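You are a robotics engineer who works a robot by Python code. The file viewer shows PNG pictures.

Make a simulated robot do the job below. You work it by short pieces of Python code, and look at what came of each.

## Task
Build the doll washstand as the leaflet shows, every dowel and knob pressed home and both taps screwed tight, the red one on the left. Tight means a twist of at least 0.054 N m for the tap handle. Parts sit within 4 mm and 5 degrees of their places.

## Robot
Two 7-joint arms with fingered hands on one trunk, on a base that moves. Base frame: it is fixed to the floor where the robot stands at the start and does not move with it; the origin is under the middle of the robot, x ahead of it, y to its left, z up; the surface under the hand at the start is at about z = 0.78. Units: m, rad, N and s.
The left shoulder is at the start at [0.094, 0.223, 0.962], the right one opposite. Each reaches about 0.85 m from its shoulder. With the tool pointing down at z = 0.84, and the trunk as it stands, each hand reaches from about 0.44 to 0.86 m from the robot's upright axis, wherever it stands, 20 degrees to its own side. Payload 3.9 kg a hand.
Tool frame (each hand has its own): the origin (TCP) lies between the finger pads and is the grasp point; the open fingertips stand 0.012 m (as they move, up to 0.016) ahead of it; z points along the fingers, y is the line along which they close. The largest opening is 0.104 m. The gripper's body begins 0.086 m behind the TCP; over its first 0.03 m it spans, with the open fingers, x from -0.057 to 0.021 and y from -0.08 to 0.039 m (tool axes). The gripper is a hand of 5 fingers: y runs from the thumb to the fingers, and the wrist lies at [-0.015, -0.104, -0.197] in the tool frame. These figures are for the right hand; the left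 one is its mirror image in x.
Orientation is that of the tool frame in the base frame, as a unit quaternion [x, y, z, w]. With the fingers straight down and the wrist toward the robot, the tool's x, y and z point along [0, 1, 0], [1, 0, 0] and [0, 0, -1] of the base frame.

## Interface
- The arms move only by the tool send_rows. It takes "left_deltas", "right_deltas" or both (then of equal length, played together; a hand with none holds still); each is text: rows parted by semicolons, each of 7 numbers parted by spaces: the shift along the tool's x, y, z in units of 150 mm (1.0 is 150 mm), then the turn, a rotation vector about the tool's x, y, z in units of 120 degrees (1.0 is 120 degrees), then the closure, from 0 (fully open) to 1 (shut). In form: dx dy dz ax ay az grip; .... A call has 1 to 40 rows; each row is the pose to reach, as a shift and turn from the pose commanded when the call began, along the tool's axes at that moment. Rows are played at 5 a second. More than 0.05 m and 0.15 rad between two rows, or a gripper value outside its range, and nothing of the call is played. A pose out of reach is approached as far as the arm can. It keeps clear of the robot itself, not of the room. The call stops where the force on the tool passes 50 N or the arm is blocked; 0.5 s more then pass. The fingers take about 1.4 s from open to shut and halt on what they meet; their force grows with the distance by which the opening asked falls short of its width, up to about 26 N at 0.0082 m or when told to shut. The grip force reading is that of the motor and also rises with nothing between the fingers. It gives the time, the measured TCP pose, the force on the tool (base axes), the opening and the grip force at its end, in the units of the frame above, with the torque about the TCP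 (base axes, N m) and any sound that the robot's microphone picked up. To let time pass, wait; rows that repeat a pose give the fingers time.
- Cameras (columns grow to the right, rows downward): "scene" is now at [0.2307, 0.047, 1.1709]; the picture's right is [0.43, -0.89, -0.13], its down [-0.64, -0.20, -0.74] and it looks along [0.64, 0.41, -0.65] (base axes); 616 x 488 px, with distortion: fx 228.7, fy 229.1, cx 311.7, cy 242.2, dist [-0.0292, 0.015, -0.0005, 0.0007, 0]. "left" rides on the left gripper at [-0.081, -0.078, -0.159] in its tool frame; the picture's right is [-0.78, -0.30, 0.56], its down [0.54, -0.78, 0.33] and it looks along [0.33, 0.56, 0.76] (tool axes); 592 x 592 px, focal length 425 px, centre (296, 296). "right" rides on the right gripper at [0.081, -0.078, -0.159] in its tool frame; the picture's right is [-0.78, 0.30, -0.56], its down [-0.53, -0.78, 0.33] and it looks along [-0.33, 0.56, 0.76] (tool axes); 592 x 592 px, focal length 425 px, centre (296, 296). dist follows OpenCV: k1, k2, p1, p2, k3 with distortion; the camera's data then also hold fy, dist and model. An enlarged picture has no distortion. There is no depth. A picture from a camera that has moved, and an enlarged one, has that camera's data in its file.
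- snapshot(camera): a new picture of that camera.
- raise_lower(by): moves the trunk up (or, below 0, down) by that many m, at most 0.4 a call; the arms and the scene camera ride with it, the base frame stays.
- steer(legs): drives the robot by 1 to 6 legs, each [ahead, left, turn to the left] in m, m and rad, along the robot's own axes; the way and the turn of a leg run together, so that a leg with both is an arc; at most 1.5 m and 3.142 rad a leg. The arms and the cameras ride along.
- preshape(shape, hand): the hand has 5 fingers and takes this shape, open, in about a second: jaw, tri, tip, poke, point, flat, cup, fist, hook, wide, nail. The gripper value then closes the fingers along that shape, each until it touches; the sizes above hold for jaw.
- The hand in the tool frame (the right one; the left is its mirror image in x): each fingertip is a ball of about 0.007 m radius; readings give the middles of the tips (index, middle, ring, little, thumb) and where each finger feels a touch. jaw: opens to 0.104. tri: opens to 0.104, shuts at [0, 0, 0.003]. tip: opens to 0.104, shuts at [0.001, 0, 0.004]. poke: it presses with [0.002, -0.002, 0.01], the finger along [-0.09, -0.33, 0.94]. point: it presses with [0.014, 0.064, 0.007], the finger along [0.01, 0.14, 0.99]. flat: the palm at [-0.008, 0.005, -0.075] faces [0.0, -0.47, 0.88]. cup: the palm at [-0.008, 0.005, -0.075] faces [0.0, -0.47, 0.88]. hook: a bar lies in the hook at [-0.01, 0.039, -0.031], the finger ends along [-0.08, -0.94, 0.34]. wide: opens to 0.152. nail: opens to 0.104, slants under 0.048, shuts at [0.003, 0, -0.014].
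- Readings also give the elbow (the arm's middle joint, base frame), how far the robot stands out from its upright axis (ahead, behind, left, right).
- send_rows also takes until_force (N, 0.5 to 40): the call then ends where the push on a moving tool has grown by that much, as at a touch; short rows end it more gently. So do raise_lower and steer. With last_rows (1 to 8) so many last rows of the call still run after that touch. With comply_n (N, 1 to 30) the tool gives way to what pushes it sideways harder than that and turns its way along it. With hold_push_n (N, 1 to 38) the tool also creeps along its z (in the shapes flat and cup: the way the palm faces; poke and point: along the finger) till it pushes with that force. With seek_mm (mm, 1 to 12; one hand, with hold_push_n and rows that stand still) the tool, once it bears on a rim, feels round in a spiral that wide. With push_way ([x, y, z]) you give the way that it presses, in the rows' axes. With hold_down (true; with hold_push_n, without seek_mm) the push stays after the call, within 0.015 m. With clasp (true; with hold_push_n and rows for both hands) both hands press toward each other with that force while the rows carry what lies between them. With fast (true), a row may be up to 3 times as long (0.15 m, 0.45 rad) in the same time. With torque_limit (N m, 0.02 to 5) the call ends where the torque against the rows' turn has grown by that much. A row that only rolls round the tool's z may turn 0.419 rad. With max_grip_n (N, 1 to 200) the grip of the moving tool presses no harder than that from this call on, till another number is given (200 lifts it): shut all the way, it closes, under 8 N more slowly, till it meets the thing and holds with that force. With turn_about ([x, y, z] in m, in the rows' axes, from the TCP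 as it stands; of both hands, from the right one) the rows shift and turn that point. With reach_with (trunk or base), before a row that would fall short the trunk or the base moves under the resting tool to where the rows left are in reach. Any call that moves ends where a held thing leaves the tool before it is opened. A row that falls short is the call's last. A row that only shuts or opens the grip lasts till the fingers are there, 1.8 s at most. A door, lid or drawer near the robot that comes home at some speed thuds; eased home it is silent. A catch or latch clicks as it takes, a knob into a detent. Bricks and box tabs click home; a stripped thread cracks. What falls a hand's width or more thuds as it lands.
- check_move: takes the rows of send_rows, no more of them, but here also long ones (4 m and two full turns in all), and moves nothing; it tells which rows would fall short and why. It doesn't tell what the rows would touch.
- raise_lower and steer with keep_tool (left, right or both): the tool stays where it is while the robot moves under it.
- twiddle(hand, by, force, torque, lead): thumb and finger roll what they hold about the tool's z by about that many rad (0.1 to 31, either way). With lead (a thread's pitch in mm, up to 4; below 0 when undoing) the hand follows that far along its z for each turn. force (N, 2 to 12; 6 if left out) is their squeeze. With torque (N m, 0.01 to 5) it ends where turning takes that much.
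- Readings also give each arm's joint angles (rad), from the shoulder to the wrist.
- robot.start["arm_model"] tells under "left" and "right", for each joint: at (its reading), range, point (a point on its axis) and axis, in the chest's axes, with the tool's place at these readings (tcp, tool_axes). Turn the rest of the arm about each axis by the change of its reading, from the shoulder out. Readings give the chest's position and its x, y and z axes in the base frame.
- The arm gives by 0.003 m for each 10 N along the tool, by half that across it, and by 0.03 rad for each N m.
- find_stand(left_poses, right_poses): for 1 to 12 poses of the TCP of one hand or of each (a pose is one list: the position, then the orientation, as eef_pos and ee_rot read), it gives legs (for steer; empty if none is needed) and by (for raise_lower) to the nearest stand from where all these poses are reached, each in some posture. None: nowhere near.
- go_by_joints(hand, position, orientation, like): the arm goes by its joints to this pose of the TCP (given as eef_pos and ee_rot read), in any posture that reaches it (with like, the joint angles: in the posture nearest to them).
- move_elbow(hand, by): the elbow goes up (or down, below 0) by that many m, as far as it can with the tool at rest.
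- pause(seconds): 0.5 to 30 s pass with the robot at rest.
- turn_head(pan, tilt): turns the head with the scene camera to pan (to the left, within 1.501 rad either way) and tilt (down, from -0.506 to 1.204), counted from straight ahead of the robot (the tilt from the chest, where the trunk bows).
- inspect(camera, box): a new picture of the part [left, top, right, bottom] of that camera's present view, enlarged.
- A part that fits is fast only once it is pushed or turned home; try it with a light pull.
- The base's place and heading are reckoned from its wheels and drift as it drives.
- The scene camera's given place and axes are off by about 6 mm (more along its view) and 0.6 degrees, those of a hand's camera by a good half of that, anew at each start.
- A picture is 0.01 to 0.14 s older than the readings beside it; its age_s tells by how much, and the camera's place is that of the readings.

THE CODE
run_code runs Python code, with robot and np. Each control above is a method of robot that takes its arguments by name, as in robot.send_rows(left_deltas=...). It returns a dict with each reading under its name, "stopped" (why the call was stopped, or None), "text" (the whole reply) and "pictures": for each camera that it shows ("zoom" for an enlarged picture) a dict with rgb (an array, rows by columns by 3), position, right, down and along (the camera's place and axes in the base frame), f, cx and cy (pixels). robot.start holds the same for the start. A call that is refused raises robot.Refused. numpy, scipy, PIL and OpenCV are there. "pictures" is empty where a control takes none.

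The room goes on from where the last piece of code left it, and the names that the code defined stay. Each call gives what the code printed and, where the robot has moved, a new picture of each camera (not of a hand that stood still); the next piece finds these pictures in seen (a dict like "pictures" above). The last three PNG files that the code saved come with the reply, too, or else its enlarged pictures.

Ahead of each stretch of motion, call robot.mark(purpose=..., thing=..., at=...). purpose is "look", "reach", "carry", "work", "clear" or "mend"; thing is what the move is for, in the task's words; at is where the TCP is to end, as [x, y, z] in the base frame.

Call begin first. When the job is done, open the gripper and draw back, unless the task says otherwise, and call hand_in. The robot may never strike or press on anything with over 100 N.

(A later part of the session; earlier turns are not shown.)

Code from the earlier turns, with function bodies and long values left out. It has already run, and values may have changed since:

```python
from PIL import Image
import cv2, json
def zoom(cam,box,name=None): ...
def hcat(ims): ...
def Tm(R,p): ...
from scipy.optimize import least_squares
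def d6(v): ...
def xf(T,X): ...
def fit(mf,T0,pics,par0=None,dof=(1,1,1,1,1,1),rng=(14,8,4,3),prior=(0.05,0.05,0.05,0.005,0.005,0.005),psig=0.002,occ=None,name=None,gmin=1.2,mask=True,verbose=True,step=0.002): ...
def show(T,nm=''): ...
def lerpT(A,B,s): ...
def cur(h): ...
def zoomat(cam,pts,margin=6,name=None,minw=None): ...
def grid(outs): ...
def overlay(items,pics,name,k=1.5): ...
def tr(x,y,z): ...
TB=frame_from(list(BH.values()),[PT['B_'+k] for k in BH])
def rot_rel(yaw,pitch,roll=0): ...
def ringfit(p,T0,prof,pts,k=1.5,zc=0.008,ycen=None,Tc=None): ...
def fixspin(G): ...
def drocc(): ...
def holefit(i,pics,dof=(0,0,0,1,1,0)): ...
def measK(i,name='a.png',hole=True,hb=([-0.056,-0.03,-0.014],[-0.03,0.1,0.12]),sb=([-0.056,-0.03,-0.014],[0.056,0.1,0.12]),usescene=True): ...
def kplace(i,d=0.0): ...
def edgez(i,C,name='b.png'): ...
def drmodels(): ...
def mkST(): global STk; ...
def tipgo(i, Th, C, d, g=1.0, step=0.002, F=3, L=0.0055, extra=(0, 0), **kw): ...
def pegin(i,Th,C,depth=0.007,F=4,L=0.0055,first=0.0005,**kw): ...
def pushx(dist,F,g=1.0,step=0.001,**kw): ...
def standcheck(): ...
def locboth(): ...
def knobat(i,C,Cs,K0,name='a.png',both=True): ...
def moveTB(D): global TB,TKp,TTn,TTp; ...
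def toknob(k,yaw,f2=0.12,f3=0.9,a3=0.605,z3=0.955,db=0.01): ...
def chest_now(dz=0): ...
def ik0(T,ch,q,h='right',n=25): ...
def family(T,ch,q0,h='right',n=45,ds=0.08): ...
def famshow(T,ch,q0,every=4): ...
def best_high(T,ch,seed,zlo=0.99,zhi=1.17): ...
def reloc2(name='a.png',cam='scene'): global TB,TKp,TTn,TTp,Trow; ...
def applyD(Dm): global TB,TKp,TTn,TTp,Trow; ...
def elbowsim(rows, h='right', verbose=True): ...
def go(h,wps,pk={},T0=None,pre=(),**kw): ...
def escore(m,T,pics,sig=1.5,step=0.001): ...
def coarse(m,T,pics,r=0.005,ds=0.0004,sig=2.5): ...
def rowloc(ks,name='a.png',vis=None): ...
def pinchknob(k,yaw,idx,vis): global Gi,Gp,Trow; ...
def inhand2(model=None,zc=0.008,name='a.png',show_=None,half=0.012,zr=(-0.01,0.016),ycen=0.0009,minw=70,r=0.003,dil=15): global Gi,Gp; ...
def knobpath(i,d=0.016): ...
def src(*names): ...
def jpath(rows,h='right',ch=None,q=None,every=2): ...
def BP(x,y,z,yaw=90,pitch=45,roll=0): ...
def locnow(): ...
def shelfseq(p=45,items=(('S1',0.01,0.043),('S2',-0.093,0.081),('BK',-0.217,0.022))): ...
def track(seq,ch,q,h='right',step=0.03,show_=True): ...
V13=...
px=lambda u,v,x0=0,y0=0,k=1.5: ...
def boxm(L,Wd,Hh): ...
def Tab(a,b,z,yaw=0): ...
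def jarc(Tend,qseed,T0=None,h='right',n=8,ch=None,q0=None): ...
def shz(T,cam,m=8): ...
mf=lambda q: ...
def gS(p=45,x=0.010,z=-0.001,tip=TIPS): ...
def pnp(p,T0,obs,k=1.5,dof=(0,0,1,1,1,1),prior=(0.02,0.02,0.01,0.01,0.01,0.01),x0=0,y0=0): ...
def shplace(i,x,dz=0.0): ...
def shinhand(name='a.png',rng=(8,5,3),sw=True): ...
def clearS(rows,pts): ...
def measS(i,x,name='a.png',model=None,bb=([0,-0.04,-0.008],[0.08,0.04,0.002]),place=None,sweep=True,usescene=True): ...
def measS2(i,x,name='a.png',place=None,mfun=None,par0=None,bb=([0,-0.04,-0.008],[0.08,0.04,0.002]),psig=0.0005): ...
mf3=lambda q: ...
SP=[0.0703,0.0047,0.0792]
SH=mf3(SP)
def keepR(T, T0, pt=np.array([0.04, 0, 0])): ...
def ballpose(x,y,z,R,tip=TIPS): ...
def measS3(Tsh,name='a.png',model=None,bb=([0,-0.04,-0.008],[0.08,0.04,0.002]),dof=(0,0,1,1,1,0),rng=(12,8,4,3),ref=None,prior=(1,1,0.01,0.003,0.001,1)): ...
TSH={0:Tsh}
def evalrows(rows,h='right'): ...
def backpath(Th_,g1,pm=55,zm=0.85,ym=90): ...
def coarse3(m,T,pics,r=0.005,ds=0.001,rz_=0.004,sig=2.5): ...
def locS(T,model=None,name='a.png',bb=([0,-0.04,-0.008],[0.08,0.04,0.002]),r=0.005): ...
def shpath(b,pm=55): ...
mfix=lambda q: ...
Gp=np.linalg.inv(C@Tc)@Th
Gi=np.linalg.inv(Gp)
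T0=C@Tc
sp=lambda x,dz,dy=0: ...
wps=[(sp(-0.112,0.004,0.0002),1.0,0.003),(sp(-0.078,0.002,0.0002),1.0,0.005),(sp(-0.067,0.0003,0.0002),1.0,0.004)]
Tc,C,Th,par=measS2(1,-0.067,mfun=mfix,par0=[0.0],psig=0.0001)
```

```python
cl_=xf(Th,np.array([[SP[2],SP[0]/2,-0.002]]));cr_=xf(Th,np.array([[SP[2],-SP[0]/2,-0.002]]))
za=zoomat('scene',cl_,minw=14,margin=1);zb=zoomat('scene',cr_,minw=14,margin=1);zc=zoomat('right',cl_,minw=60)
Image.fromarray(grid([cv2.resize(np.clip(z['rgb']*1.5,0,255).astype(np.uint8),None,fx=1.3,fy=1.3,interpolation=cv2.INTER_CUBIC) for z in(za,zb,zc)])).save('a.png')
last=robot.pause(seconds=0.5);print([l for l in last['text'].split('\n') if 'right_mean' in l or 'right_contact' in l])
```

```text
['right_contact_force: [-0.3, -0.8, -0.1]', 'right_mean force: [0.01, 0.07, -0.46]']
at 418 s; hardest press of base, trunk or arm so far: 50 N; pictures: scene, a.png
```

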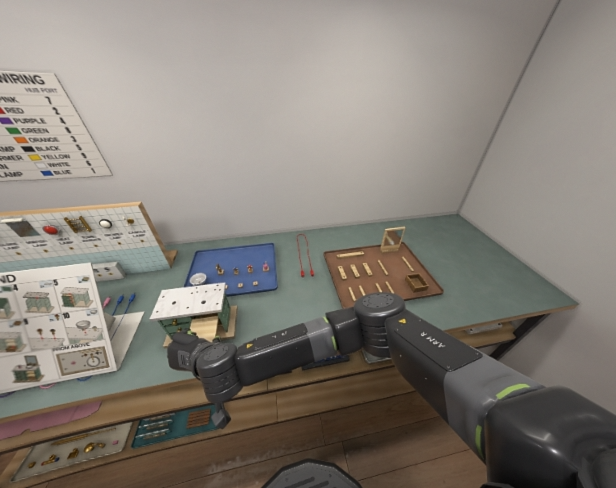

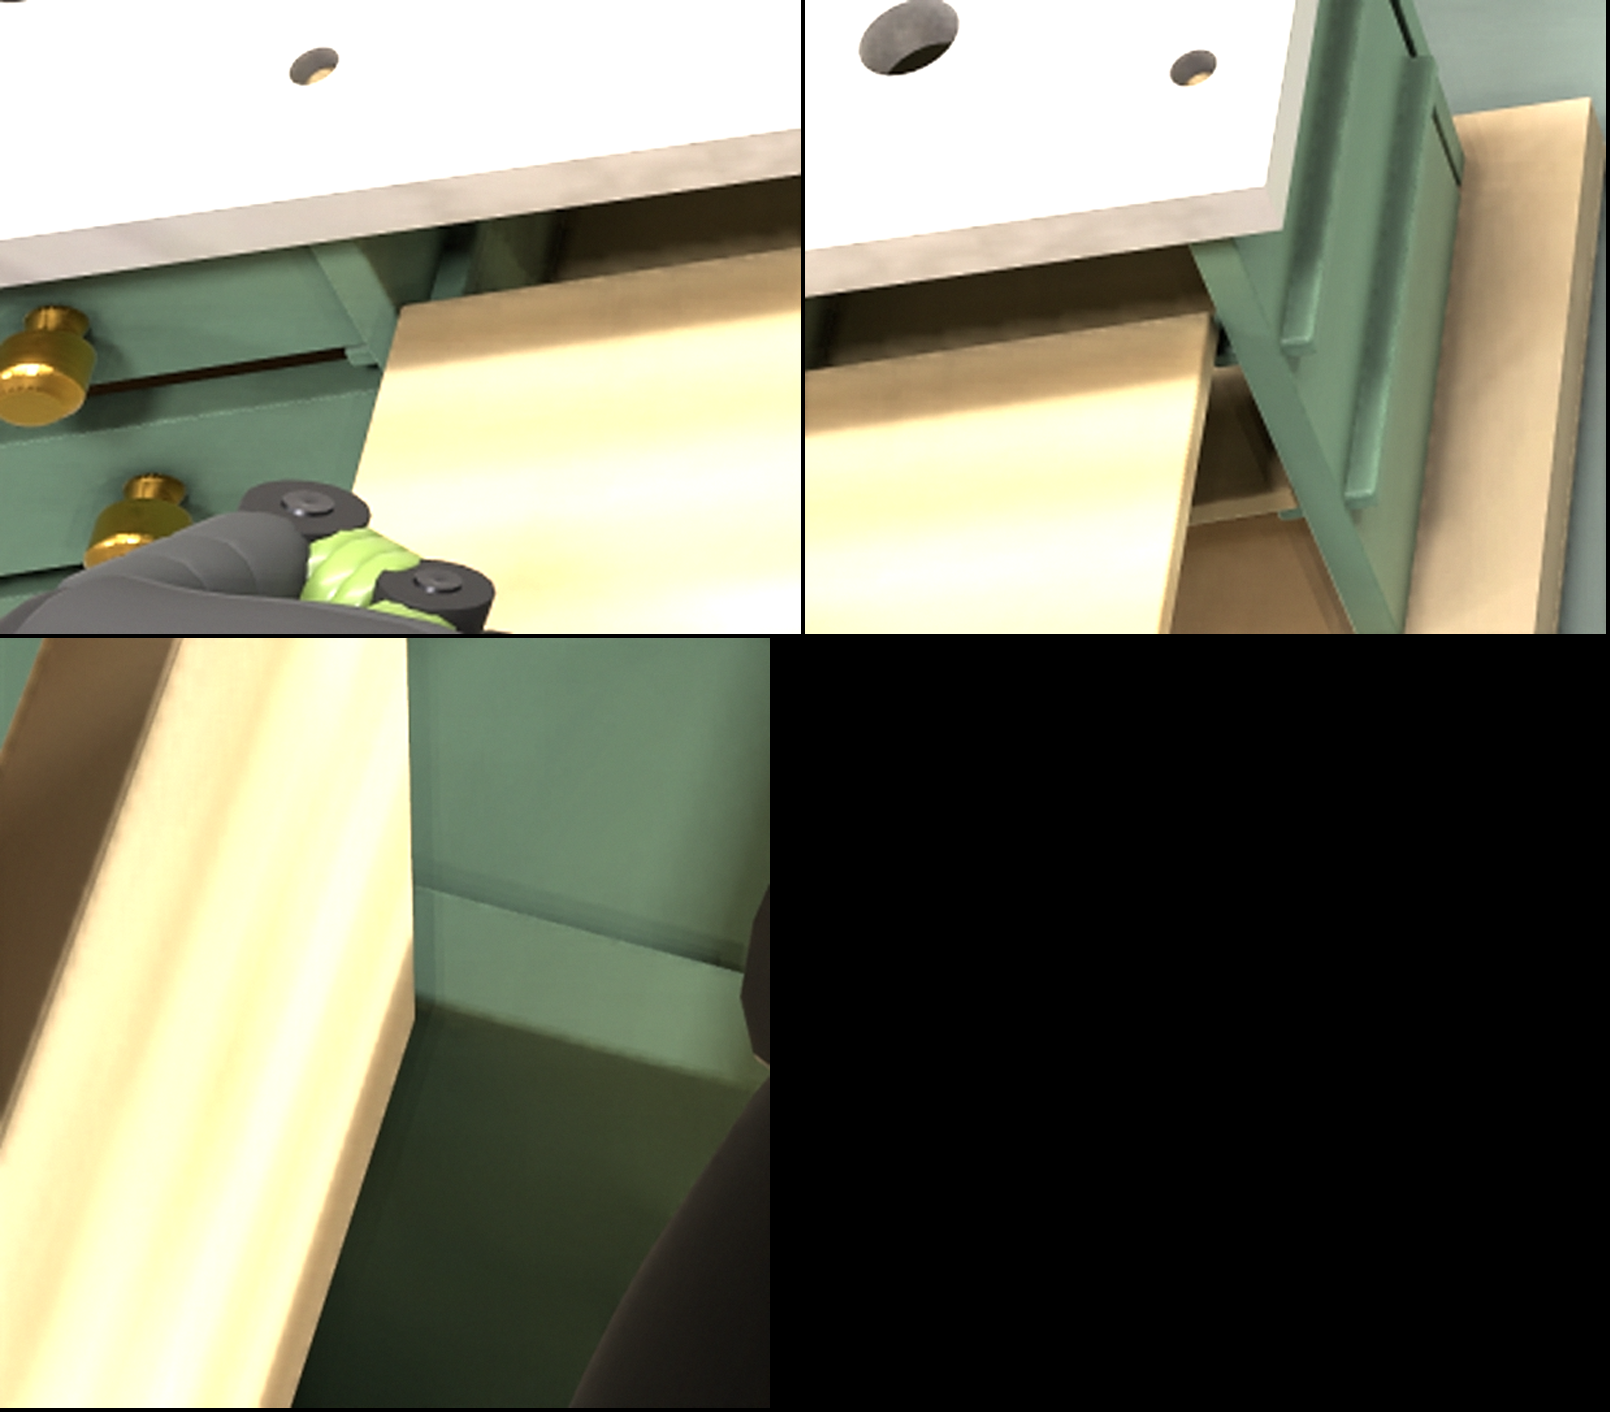

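```python
Gp=np.linalg.inv(C@Tc)@Th;Gi=np.linalg.inv(Gp);T0=C@Tc
wps=[(sp(-0.078,0.002),1.0,0.005),(sp(-0.067,0.0003),1.0,0.004)]
r=go('right',wps,T0=T0,pk=dict(vend=0.002,blend=0.003),until_force=2.5)
Tc,C,Th,par=measS2(1,-0.067,mfun=mfix,par0=[0.0],psig=0.0001)
```

```text
elbow z 1.05 1.05 1.05 1.05 1.06 1.06 1.06 | least margin 0.43 j2
t 421.1 stopped: None base [-0.1288, 0.2671, 0.305]
right pos [0.2926, 0.5806, 0.8769] ab [0.4271 0.4902 0.8769] q [-0.102, 0.895, 0.045, 0.433] F [0.0, -0.1, -0.9] M [0.04, 0.03, -0.03] open 0.0658 gf 11.2 j [1.082, 0.04, -1.627, 1.489, 0.106, -0.864, 0.106]
  > right_touch: [[0.0003, 0.0351, 0.0043], -, -, -, [0.0006, -0.0348, 0.0027]]
  > right joints allow a turn about the tool's z of: [1.222, -1.571]
  > hardest press of base, trunk or arm so far: 50 N
  > stops so far: 1
   rows 12 err mm [-3.8 -0.4 -0.4] mrad [-1. -0.  2.]
elbow [0.2554 0.0851 1.0582]
fit n [274, 27] med [0.32, 0.36] moved [-0.2  6.2 -0.5  0.2  0.1 -0. ] sd [0.81 0.73 2.57 0.25 0.08 0.06] par [0.]
slip mm [ 0.24  0.09 -0.  ] deg [-0.01  0.36 -0.03]
part mm [-1.75 -0.28  0.32] deg [-0.28  0.37  0.1 ]
far corners (x,y,z) [[10.5, -74.3, 76.8], [10.4, -4.0, 76.4]]
at 421 s; hardest press of base, trunk or arm so far: 50 N; pictures: scene, right, a.png
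```

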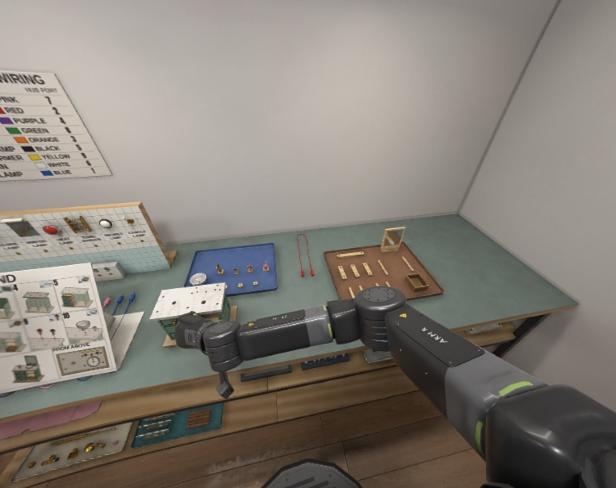

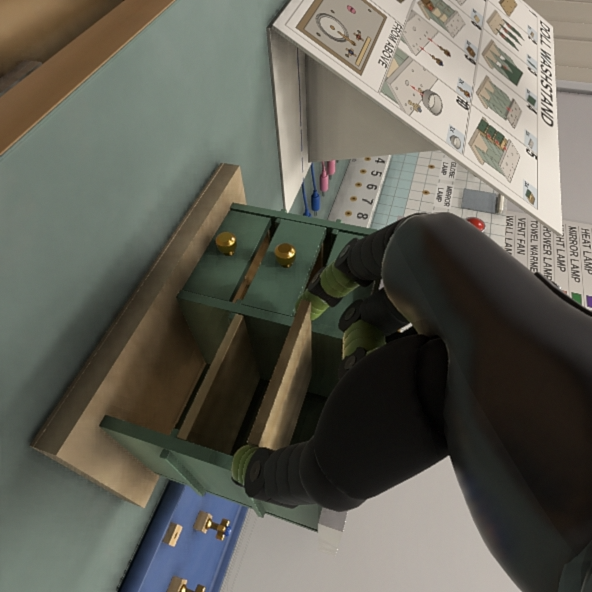

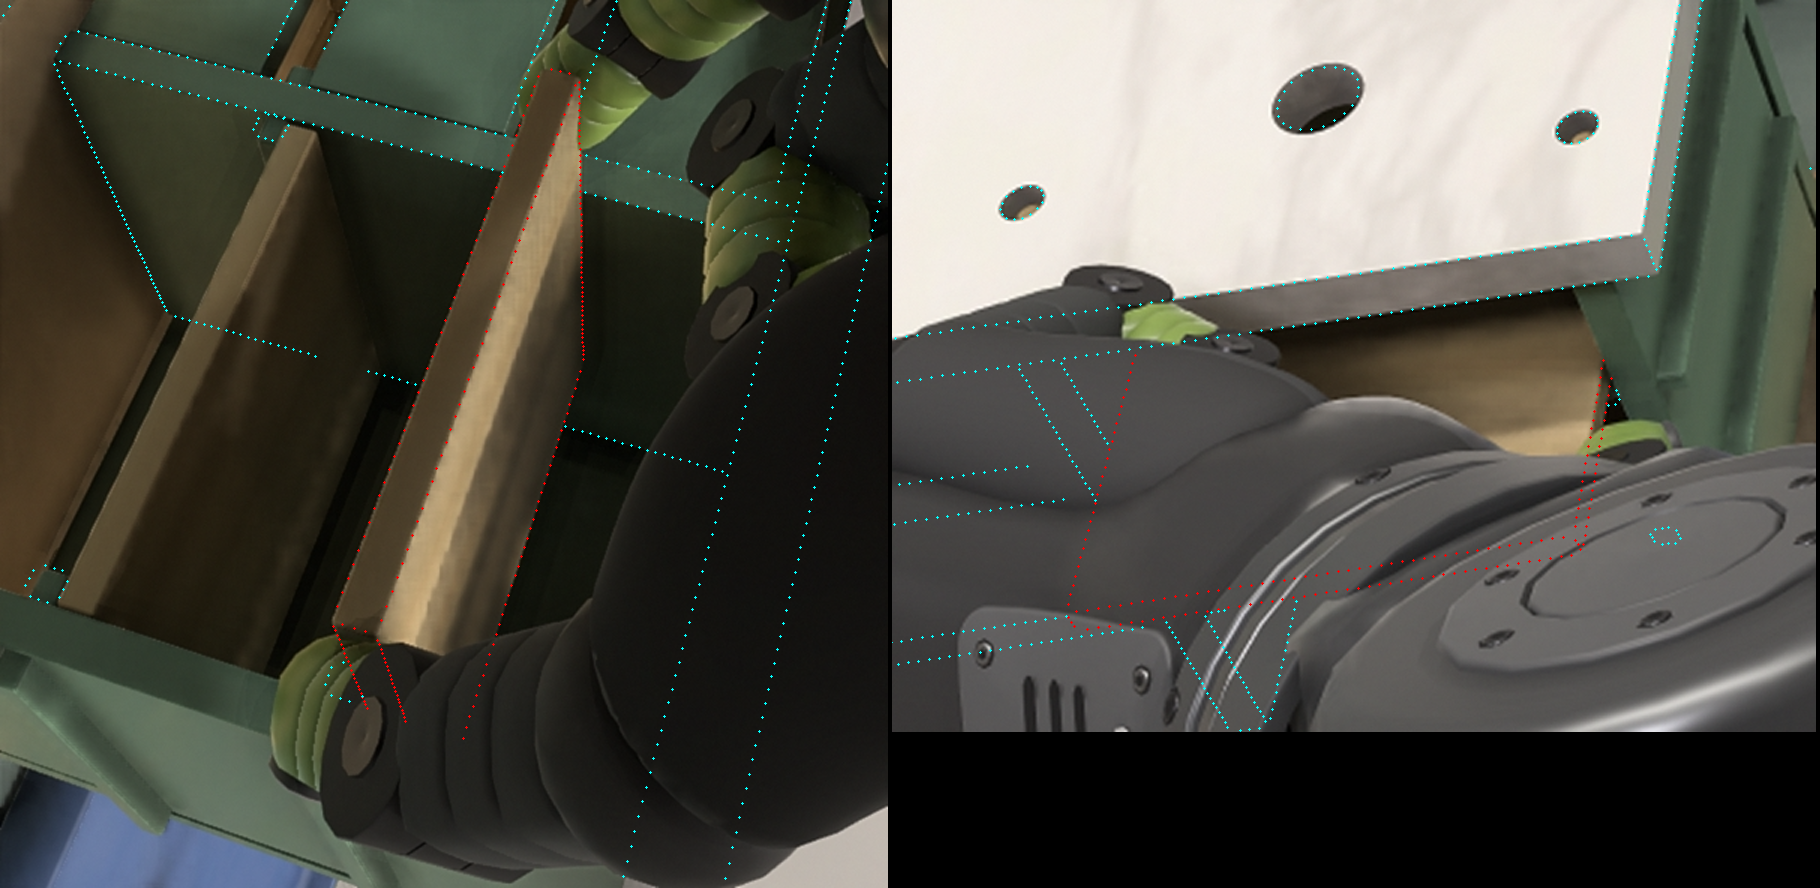

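```python
T0=C@Tc;zs_=0.0766+0.0024;R1_=TB[:3,:3]@rot_rel(90,62)
robot.mark(purpose='work',thing='second shelf',at=list(map(float,ballpose(-0.048,-0.039,zs_,R1_)[:3,3])))
wps=[(ballpose(-0.080,-0.039,zs_,lerpT(T0,Tm(R1_,[0,0,0]),0.6)[:3,:3]),0.24,0.008),(ballpose(-0.083,-0.039,zs_,R1_),0.66,0.008)]
r=go('right',wps,T0=T0,pre=[(T0,0.25)],pk=dict(blend=0.002,vend=0.004))
C,Tsh=measS3(shplace(1,-0.0688));print('balls',(xf(np.linalg.inv(TB)@C@cur('right'),np.array(r['right_fingertips'])[[0,4]])*1000).round(1))
```

```text
elbow z 1.06 1.04 1.03 1.03 1.03 | least margin 0.42 j2
t 424.1 stopped: None base [-0.1288, 0.2671, 0.305]
right pos [0.2667, 0.5753, 0.8764] ab [0.4007 0.4914 0.8764] q [-0.097, 0.85, 0.058, 0.514] F [0.0, 0.3, 0.2] M [-0.02, -0.01, -0.02] open 0.0359 gf 0.1 j [0.997, 0.033, -1.686, 1.56, -0.215, -0.974, 0.192]
  > right joints allow a turn about the tool's z of: [1.222, -1.571]
  > hardest press of base, trunk or arm so far: 50 N
  > stops so far: 1
   rows 8 err mm [-2.4  0.5 -0. ] mrad [-5. -4. -3.]
elbow [0.2385 0.0889 1.0305]
fit n [201, 192] med [1.2, 0.48] moved [ 0.   0.  -1.3 -0.3 -0.2  0. ] sd [0.   0.   2.21 0.06 0.05 0.  ] par []
in TB mm [-69.06 -39.24  81.5 ] deg [ 0.    0.   -0.08]
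balls [[-82.8 -17.   78.3]
 [-83.5 -64.5  79.8]]
at 424 s; hardest press of base, trunk or arm so far: 50 N; pictures: scene, right, a.png
```

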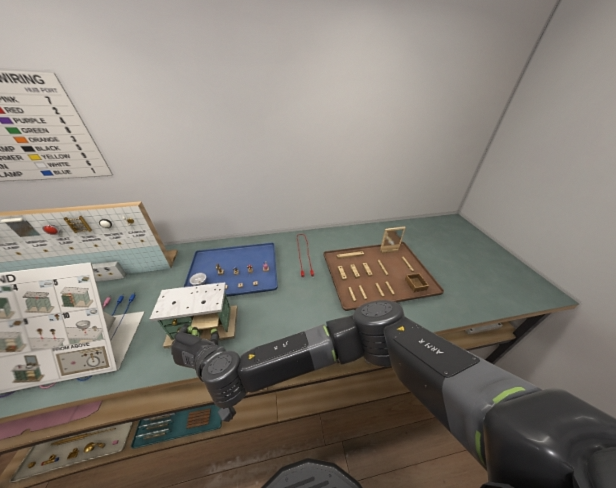

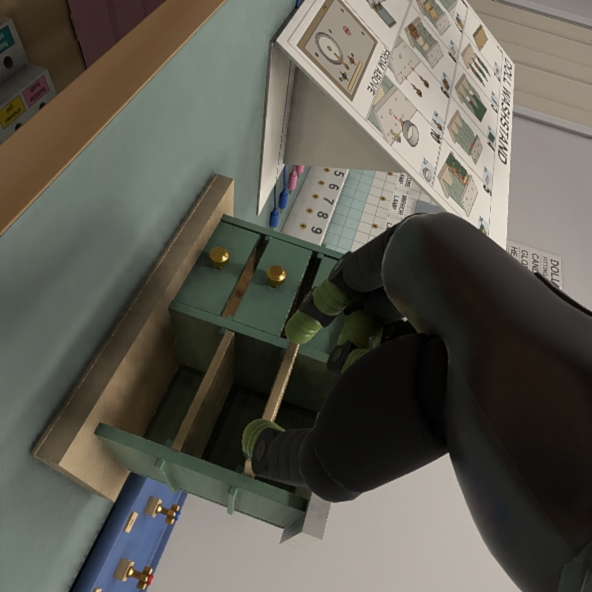

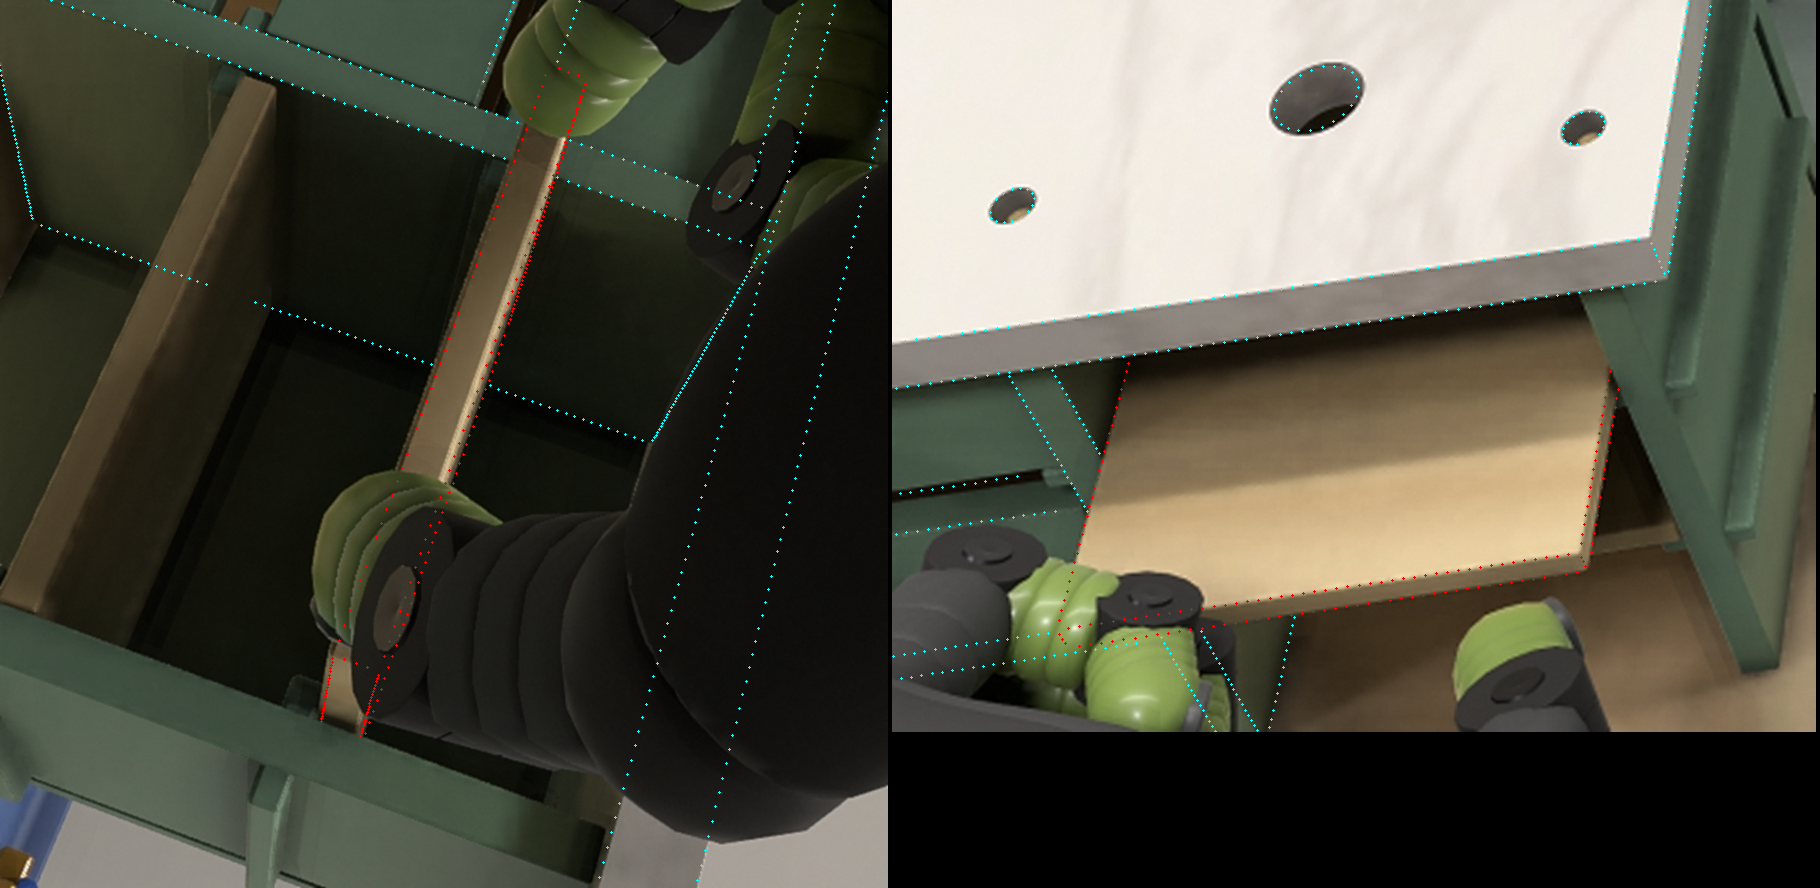

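```python
T0=C@cur('right');R0_=T0[:3,:3];zs_=0.0785
wps=[(ballpose(-0.076,-0.039,zs_,R0_),0.66,0.005),(ballpose(-0.0475,-0.039,zs_,R0_),0.66,0.004)]
r=go('right',wps,T0=T0,pk=dict(blend=0.002,vend=0.002),until_force=2.5)
C,Tsh=measS3(shplace(1,-0.0405),rng=(16,8,4,3));print('balls',(xf(np.linalg.inv(TB)@C@cur('right'),np.array(r['right_fingertips'])[[0,4]])*1000).round(1))
```

```text
elbow z 1.03 1.03 1.04 1.04 1.04 1.04 | least margin 0.42 j2
t 426.2 stopped: None base [-0.1288, 0.2671, 0.305]
right pos [0.3005, 0.5829, 0.8767] ab [0.4354 0.4904 0.8767] q [-0.097, 0.851, 0.058, 0.514] F [0.4, -0.3, 0.1] M [0.02, 0.01, -0.01] open 0.0357 gf 0.1 j [1.023, 0.031, -1.66, 1.461, -0.183, -0.869, 0.183]
  > right joints allow a turn about the tool's z of: [1.222, -1.571]
  > hardest press of base, trunk or arm so far: 50 N
  > stops so far: 1
   rows 9 err mm [-1.3 -0.5 -2. ] mrad [-2.  1.  2.]
elbow [0.2445 0.0898 1.0388]
fit n [182, 84] med [0.99, 0.52] moved [ 0.   0.  -1.9  0.5 -0.4  0. ] sd [0.   0.   3.49 0.06 0.12 0.  ] par []
in TB mm [-40.03 -39.35  81.5 ] deg [ 0.    0.   -0.11]
balls [[-48.7 -14.5  77.3]
 [-49.6 -64.5  78.8]]
at 426 s; hardest press of base, trunk or arm so far: 50 N; pictures: scene, right, a.png
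```

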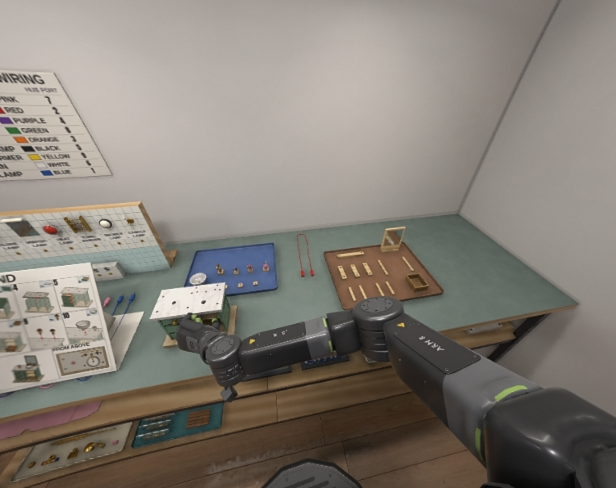

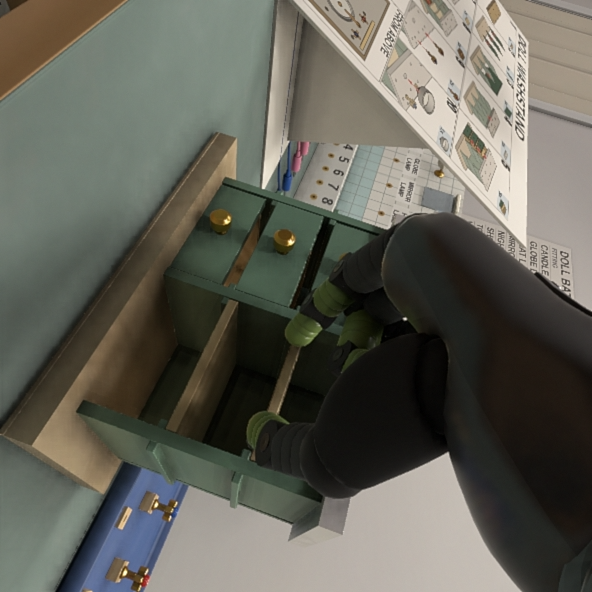

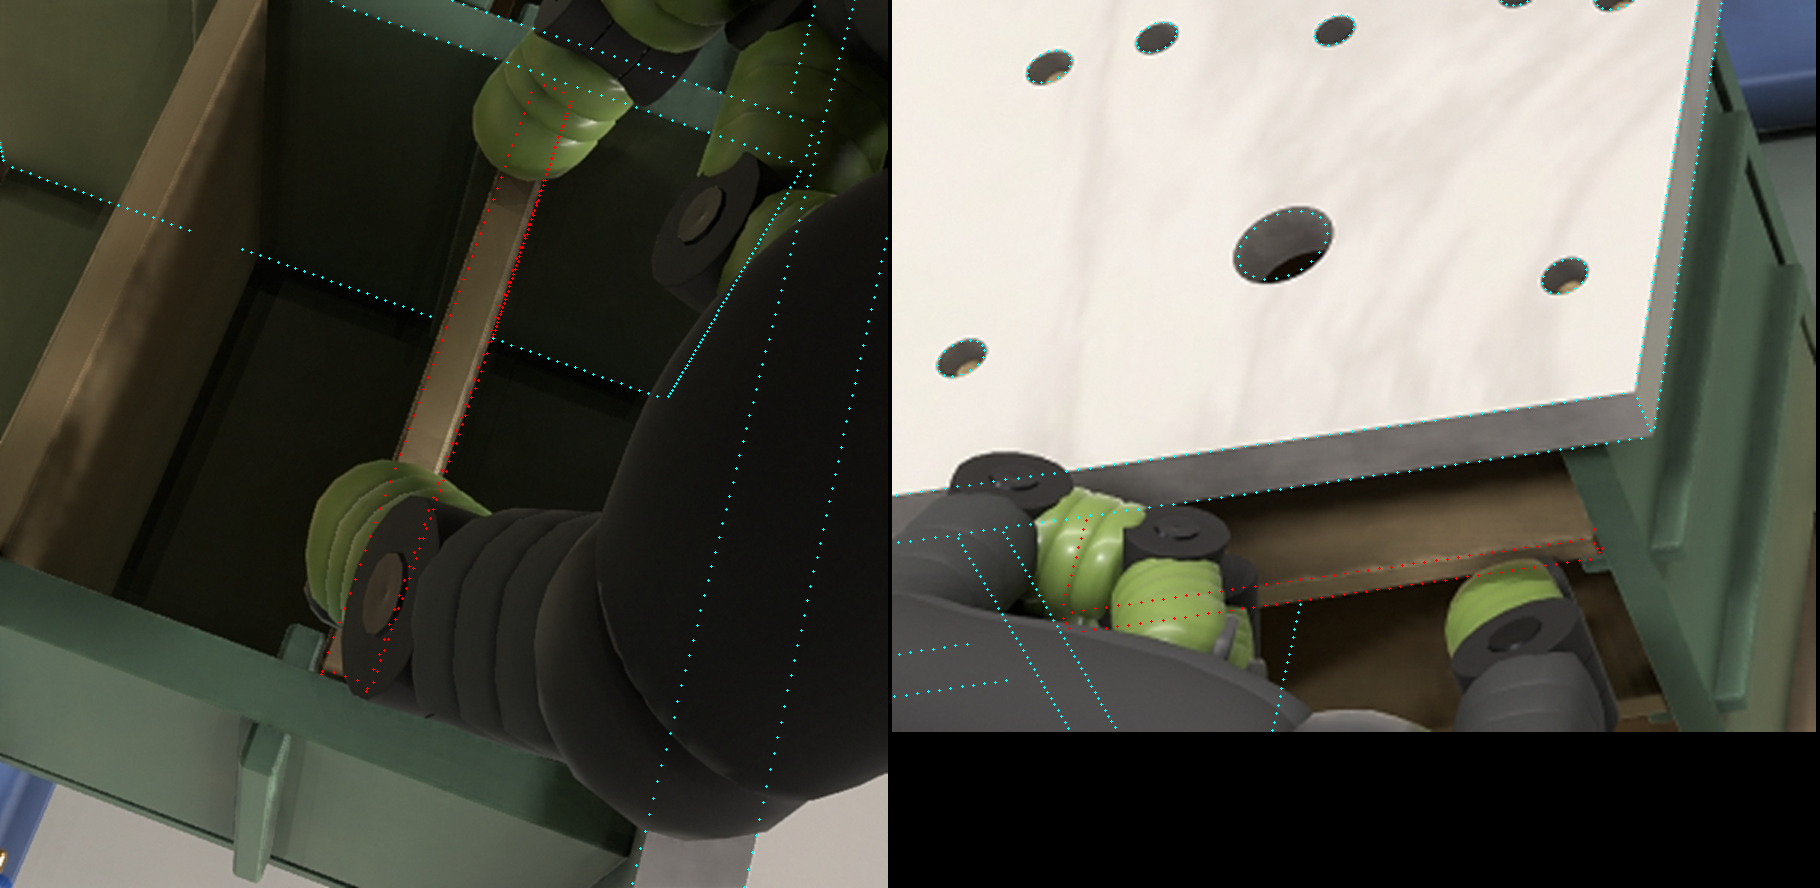

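```python
TSH[1]=Tsh
zl=zoom('left',[315,345,410,425]);zl2=zoom('left',[270,365,365,445]);zs1=zoom('scene',[0,350,60,392])
print(zl['rgb'].shape,zl['f'])
Image.fromarray(hcat([cv2.resize(z['rgb'],None,fx=1.6,fy=1.6,interpolation=cv2.INTER_CUBIC) for z in(zl,zl2)])).save('a.png')
Image.fromarray(cv2.resize(zs1['rgb'],None,fx=1.6,fy=1.6,interpolation=cv2.INTER_CUBIC)).save('b.png')
```

```text
(592, 592, 3) 2650.2
at 426 s; hardest press of base, trunk or arm so far: 50 N; pictures: a.png, b.png
```

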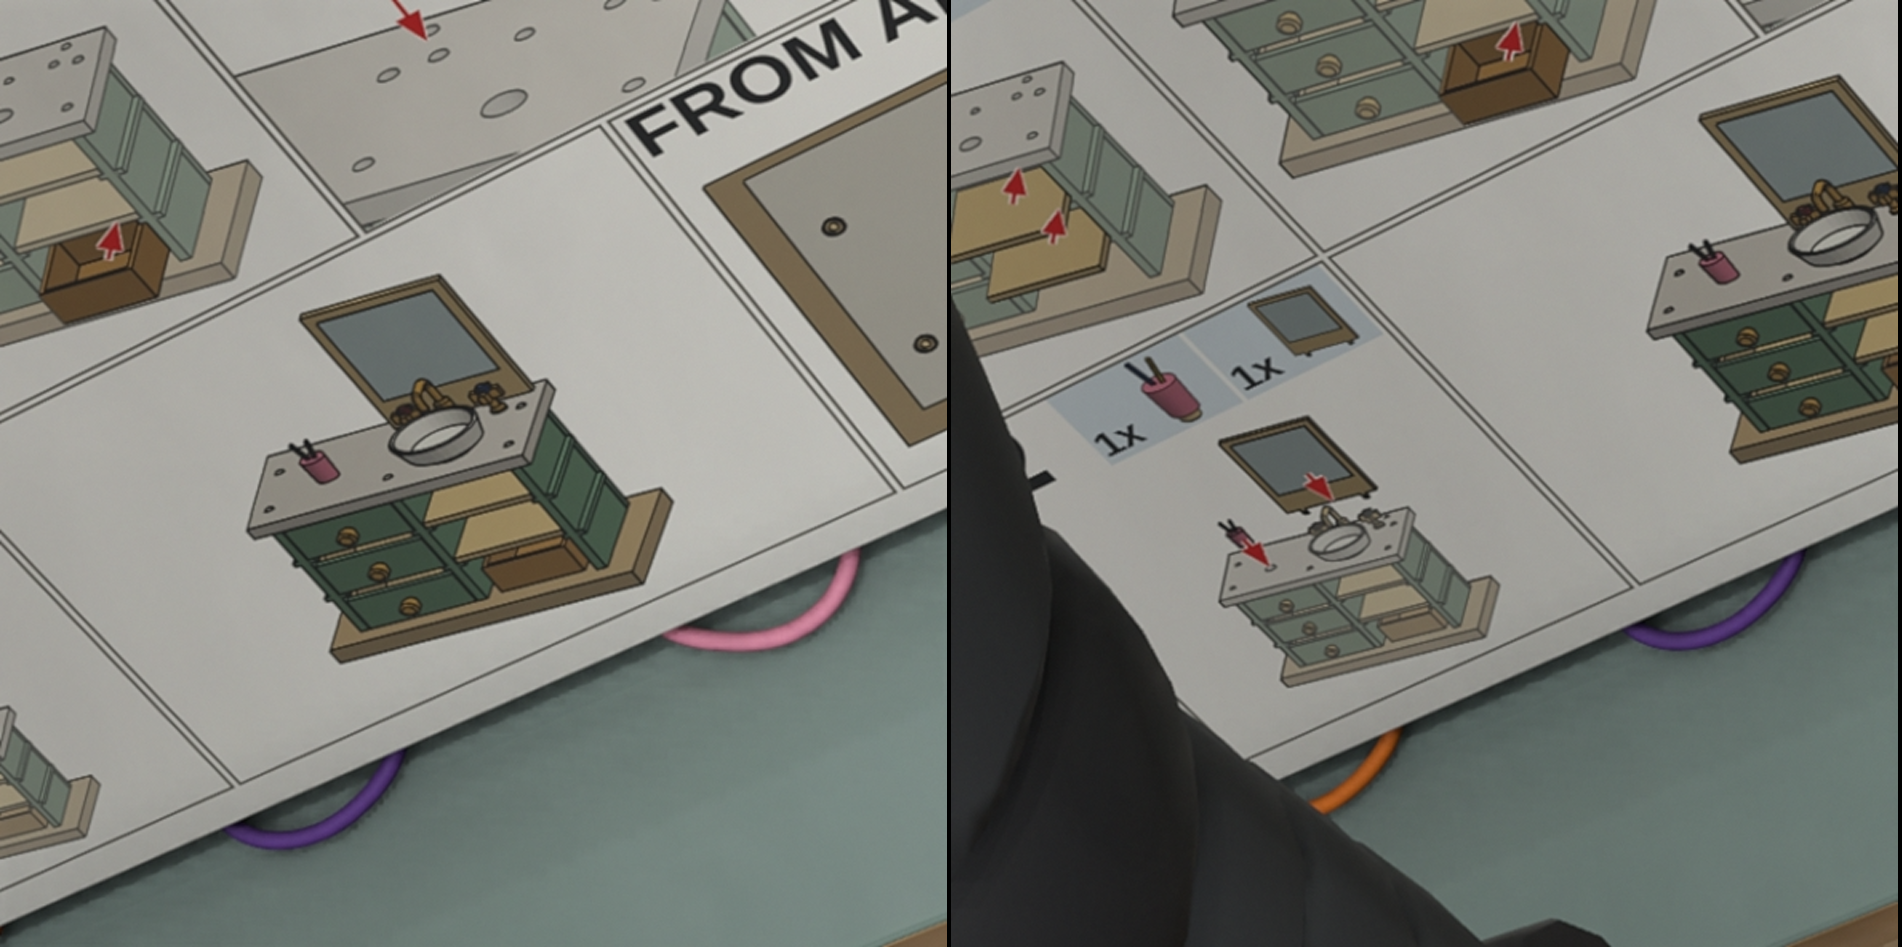

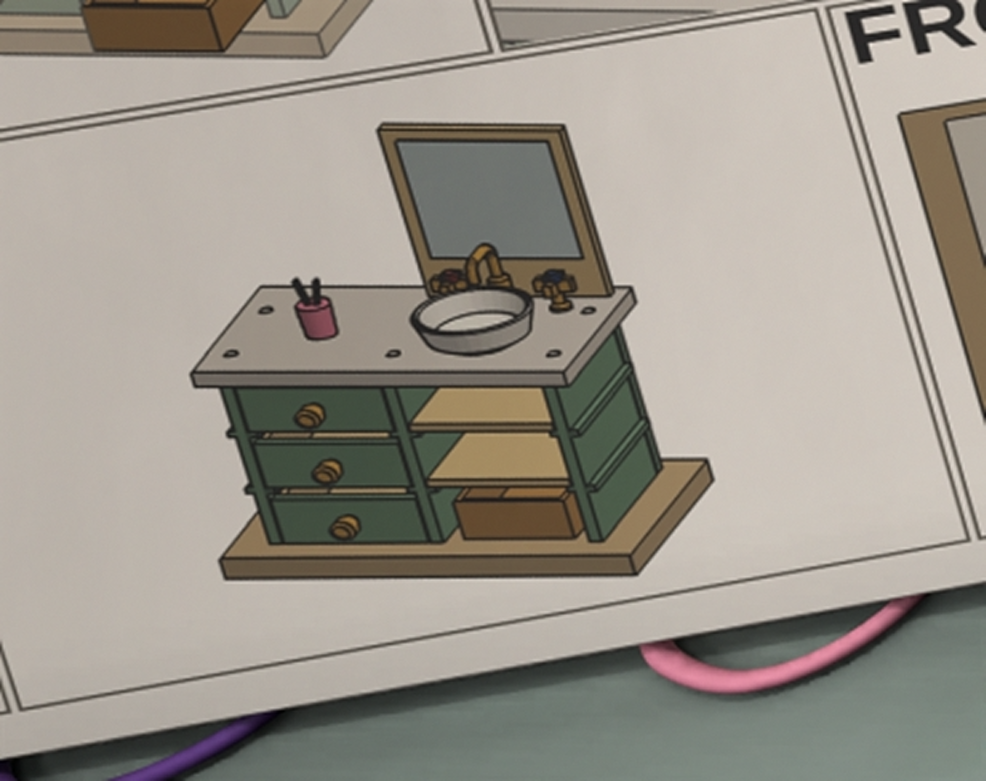

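```python
crop=zs1['rgb'][160:375,110:455];Image.fromarray(cv2.resize(crop,None,fx=5,fy=5,interpolation=cv2.INTER_CUBIC)).save('a.png')
```

```text
at 426 s; hardest press of base, trunk or arm so far: 50 N; pictures: a.png
```

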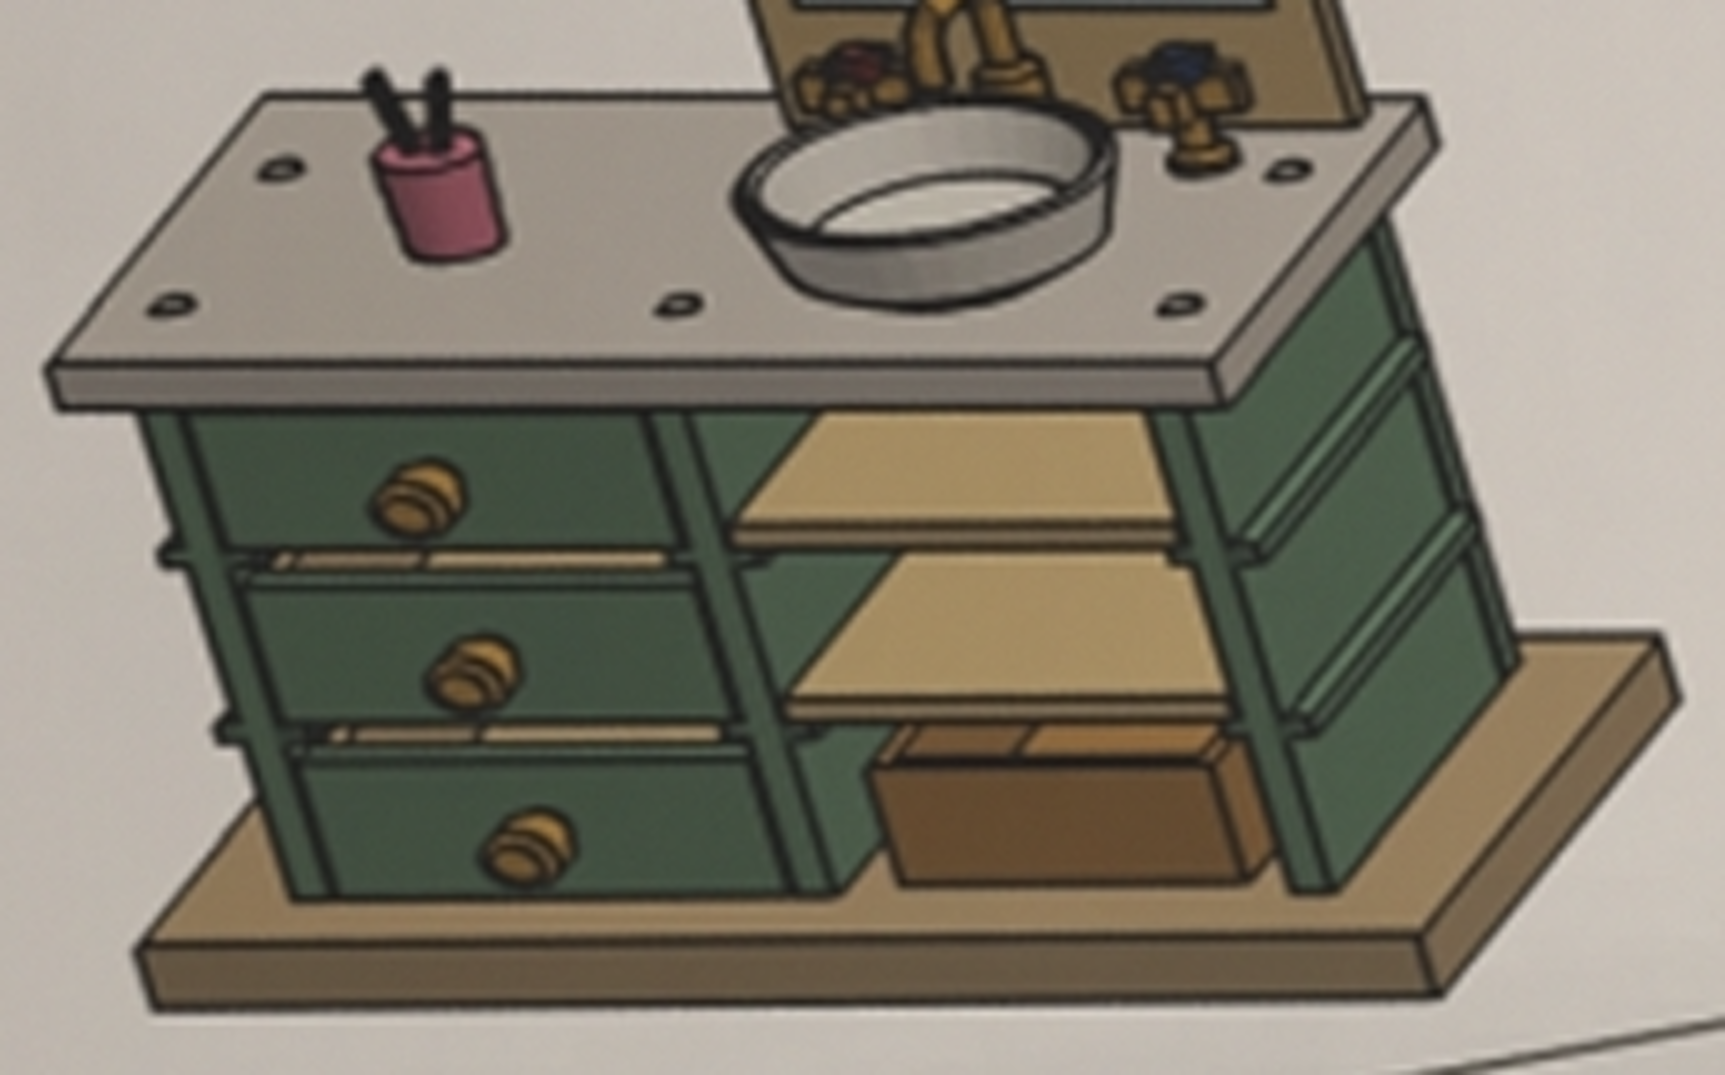

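```python
obs=[((-56,100,0),(140,947)),((-56,-100,0),(1422,934)),((56,-100,0),(1660,634)),((-56,100,-16),(156,1009)),((-56,-100,-16),(1441,995)),((56,-100,-16),(1681,700)),
((-46,90,130),(48,364)),((-46,-90,130),(1213,363)),((52,-90,130),(1424,98)),((52,90,130),(266,96)),((-46,90,120),(60,408)),((-46,-90,120),(1225,405)),((52,-90,120),(1438,142)),
((-40,81,0),(295,899)),((-40,-81,0),(1336,892)),((-40,-75,0),(1294,892)),((-40,-3,0),(838,896))]
X=np.array([o[0] for o in obs],float);U=np.array([o[1] for o in obs],float)
def pm(x,X): Pm=np.r_[x,1].reshape(3,4);h=np.c_[X,np.ones(len(X))]@Pm.T;return h[:,:2]/h[:,2:]
A=np.linalg.lstsq(np.c_[X,np.ones(len(X))],U,rcond=None)[0].T;s=least_squares(lambda x:(pm(x,X)-U).ravel(),np.r_[A.ravel(),0,0,0],x_scale=[1]*8+[1e-4]*3);print('res px',np.abs(s.fun).max().round(1));PM=s.x
def back(uv,z): return least_squares(lambda q:pm(PM,np.array([[q[0],q[1],z]]))[0]-uv,[0,0]).x.round(1)
print('basket bottom',back((902,886),0),back((1246,882),0))
print('shelf lower top corners',back((789,698),43.2),back((1225,696),43.2),' upper',back((735,524),81.5),back((1172,522),81.5))
print('basket top z',least_squares(lambda q:pm(PM,np.array([[-36.5,q[0],q[1]]]))[0]-(1212,764),[0,0]).x.round(1))
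print('tapR',back((1203,160),130),'cup',back((456,243),130),'mirror R',back((1352,124),130))
```

```text
res px 4.2
basket bottom [-36.8 -11.9] [-36.4 -65.8]
shelf lower top corners [-34.1  -2.2] [-34.3 -70.5]  upper [-29.4  -0. ] [-29.3 -68.1]
basket top z [-66.2  28.4]
tapR [ 29.3 -62.9] cup [-1.6 42.6] mirror R [ 42.8 -81.7]
at 426 s; hardest press of base, trunk or arm so far: 50 N; pictures: none, as the robot has not moved
```

```python
X[X[:,2]>100,2]-=10
A=np.linalg.lstsq(np.c_[X,np.ones(len(X))],U,rcond=None)[0].T;s=least_squares(lambda x:(pm(x,X)-U).ravel(),np.r_[A.ravel(),0,0,0],x_scale=[1]*8+[1e-4]*3);print('res px',np.abs(s.fun).max().round(1));PM=s.x
print('basket bottom',back((902,886),0),back((1246,882),0))
print('shelf lower top corners',back((789,698),43.2),back((1225,696),43.2),' upper',back((735,524),81.5),back((1172,522),81.5))
print('basket top y,z',least_squares(lambda q:pm(PM,np.array([[-36.5,q[0],q[1]]]))[0]-(1212,764),[0,0]).x.round(1))
def bkm(q):
    L,Wd,Hh,t=q;w=Wd/2
    return dict(boxes=[([0,-w,0],[L,w,Hh])],lines=[((t,-w+t,Hh),(L-t,-w+t,Hh)),((t,w-t,Hh),(L-t,w-t,Hh)),((t,-w+t,Hh),(t,w-t,Hh)),((L-t,-w+t,Hh),(L-t,w-t,Hh))])
TK_=Tab(0.481,-0.2224,0.786,-0.7)
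T,par=fit(bkm,TK_,[V13['bk']],par0=[0.063,0.0535,0.026,0.003],dof=(0,0,1,1,1,0),rng=(14,8,4,3),step=0.001,gmin=0.6,mask=False);show(T,'basket');TBK=T;BKP=par
overlay([(T,bkm(par))],[V13['bk']],'a.png',k=1.5)
```

```text
res px 7.9
basket bottom [-37.5 -12.2] [-37.1 -66.1]
shelf lower top corners [-40.3  -5.1] [-40.5 -73.4]  upper [-40.6  -5.3] [-40.4 -73.4]
basket top y,z [-66.2  25.8]
fit n [636] med [0.16] moved [ 0.   0.   2.8 -0.4 -0.2  0. ] sd [0.   0.   0.89 0.07 0.07 0.  ] par [63.79 53.56 26.07  2.79]
basket ab [ 0.4806 -0.2226  0.786 ] rpy [ 0.    0.   -0.54]
at 426 s; hardest press of base, trunk or arm so far: 50 N; pictures: a.png
```

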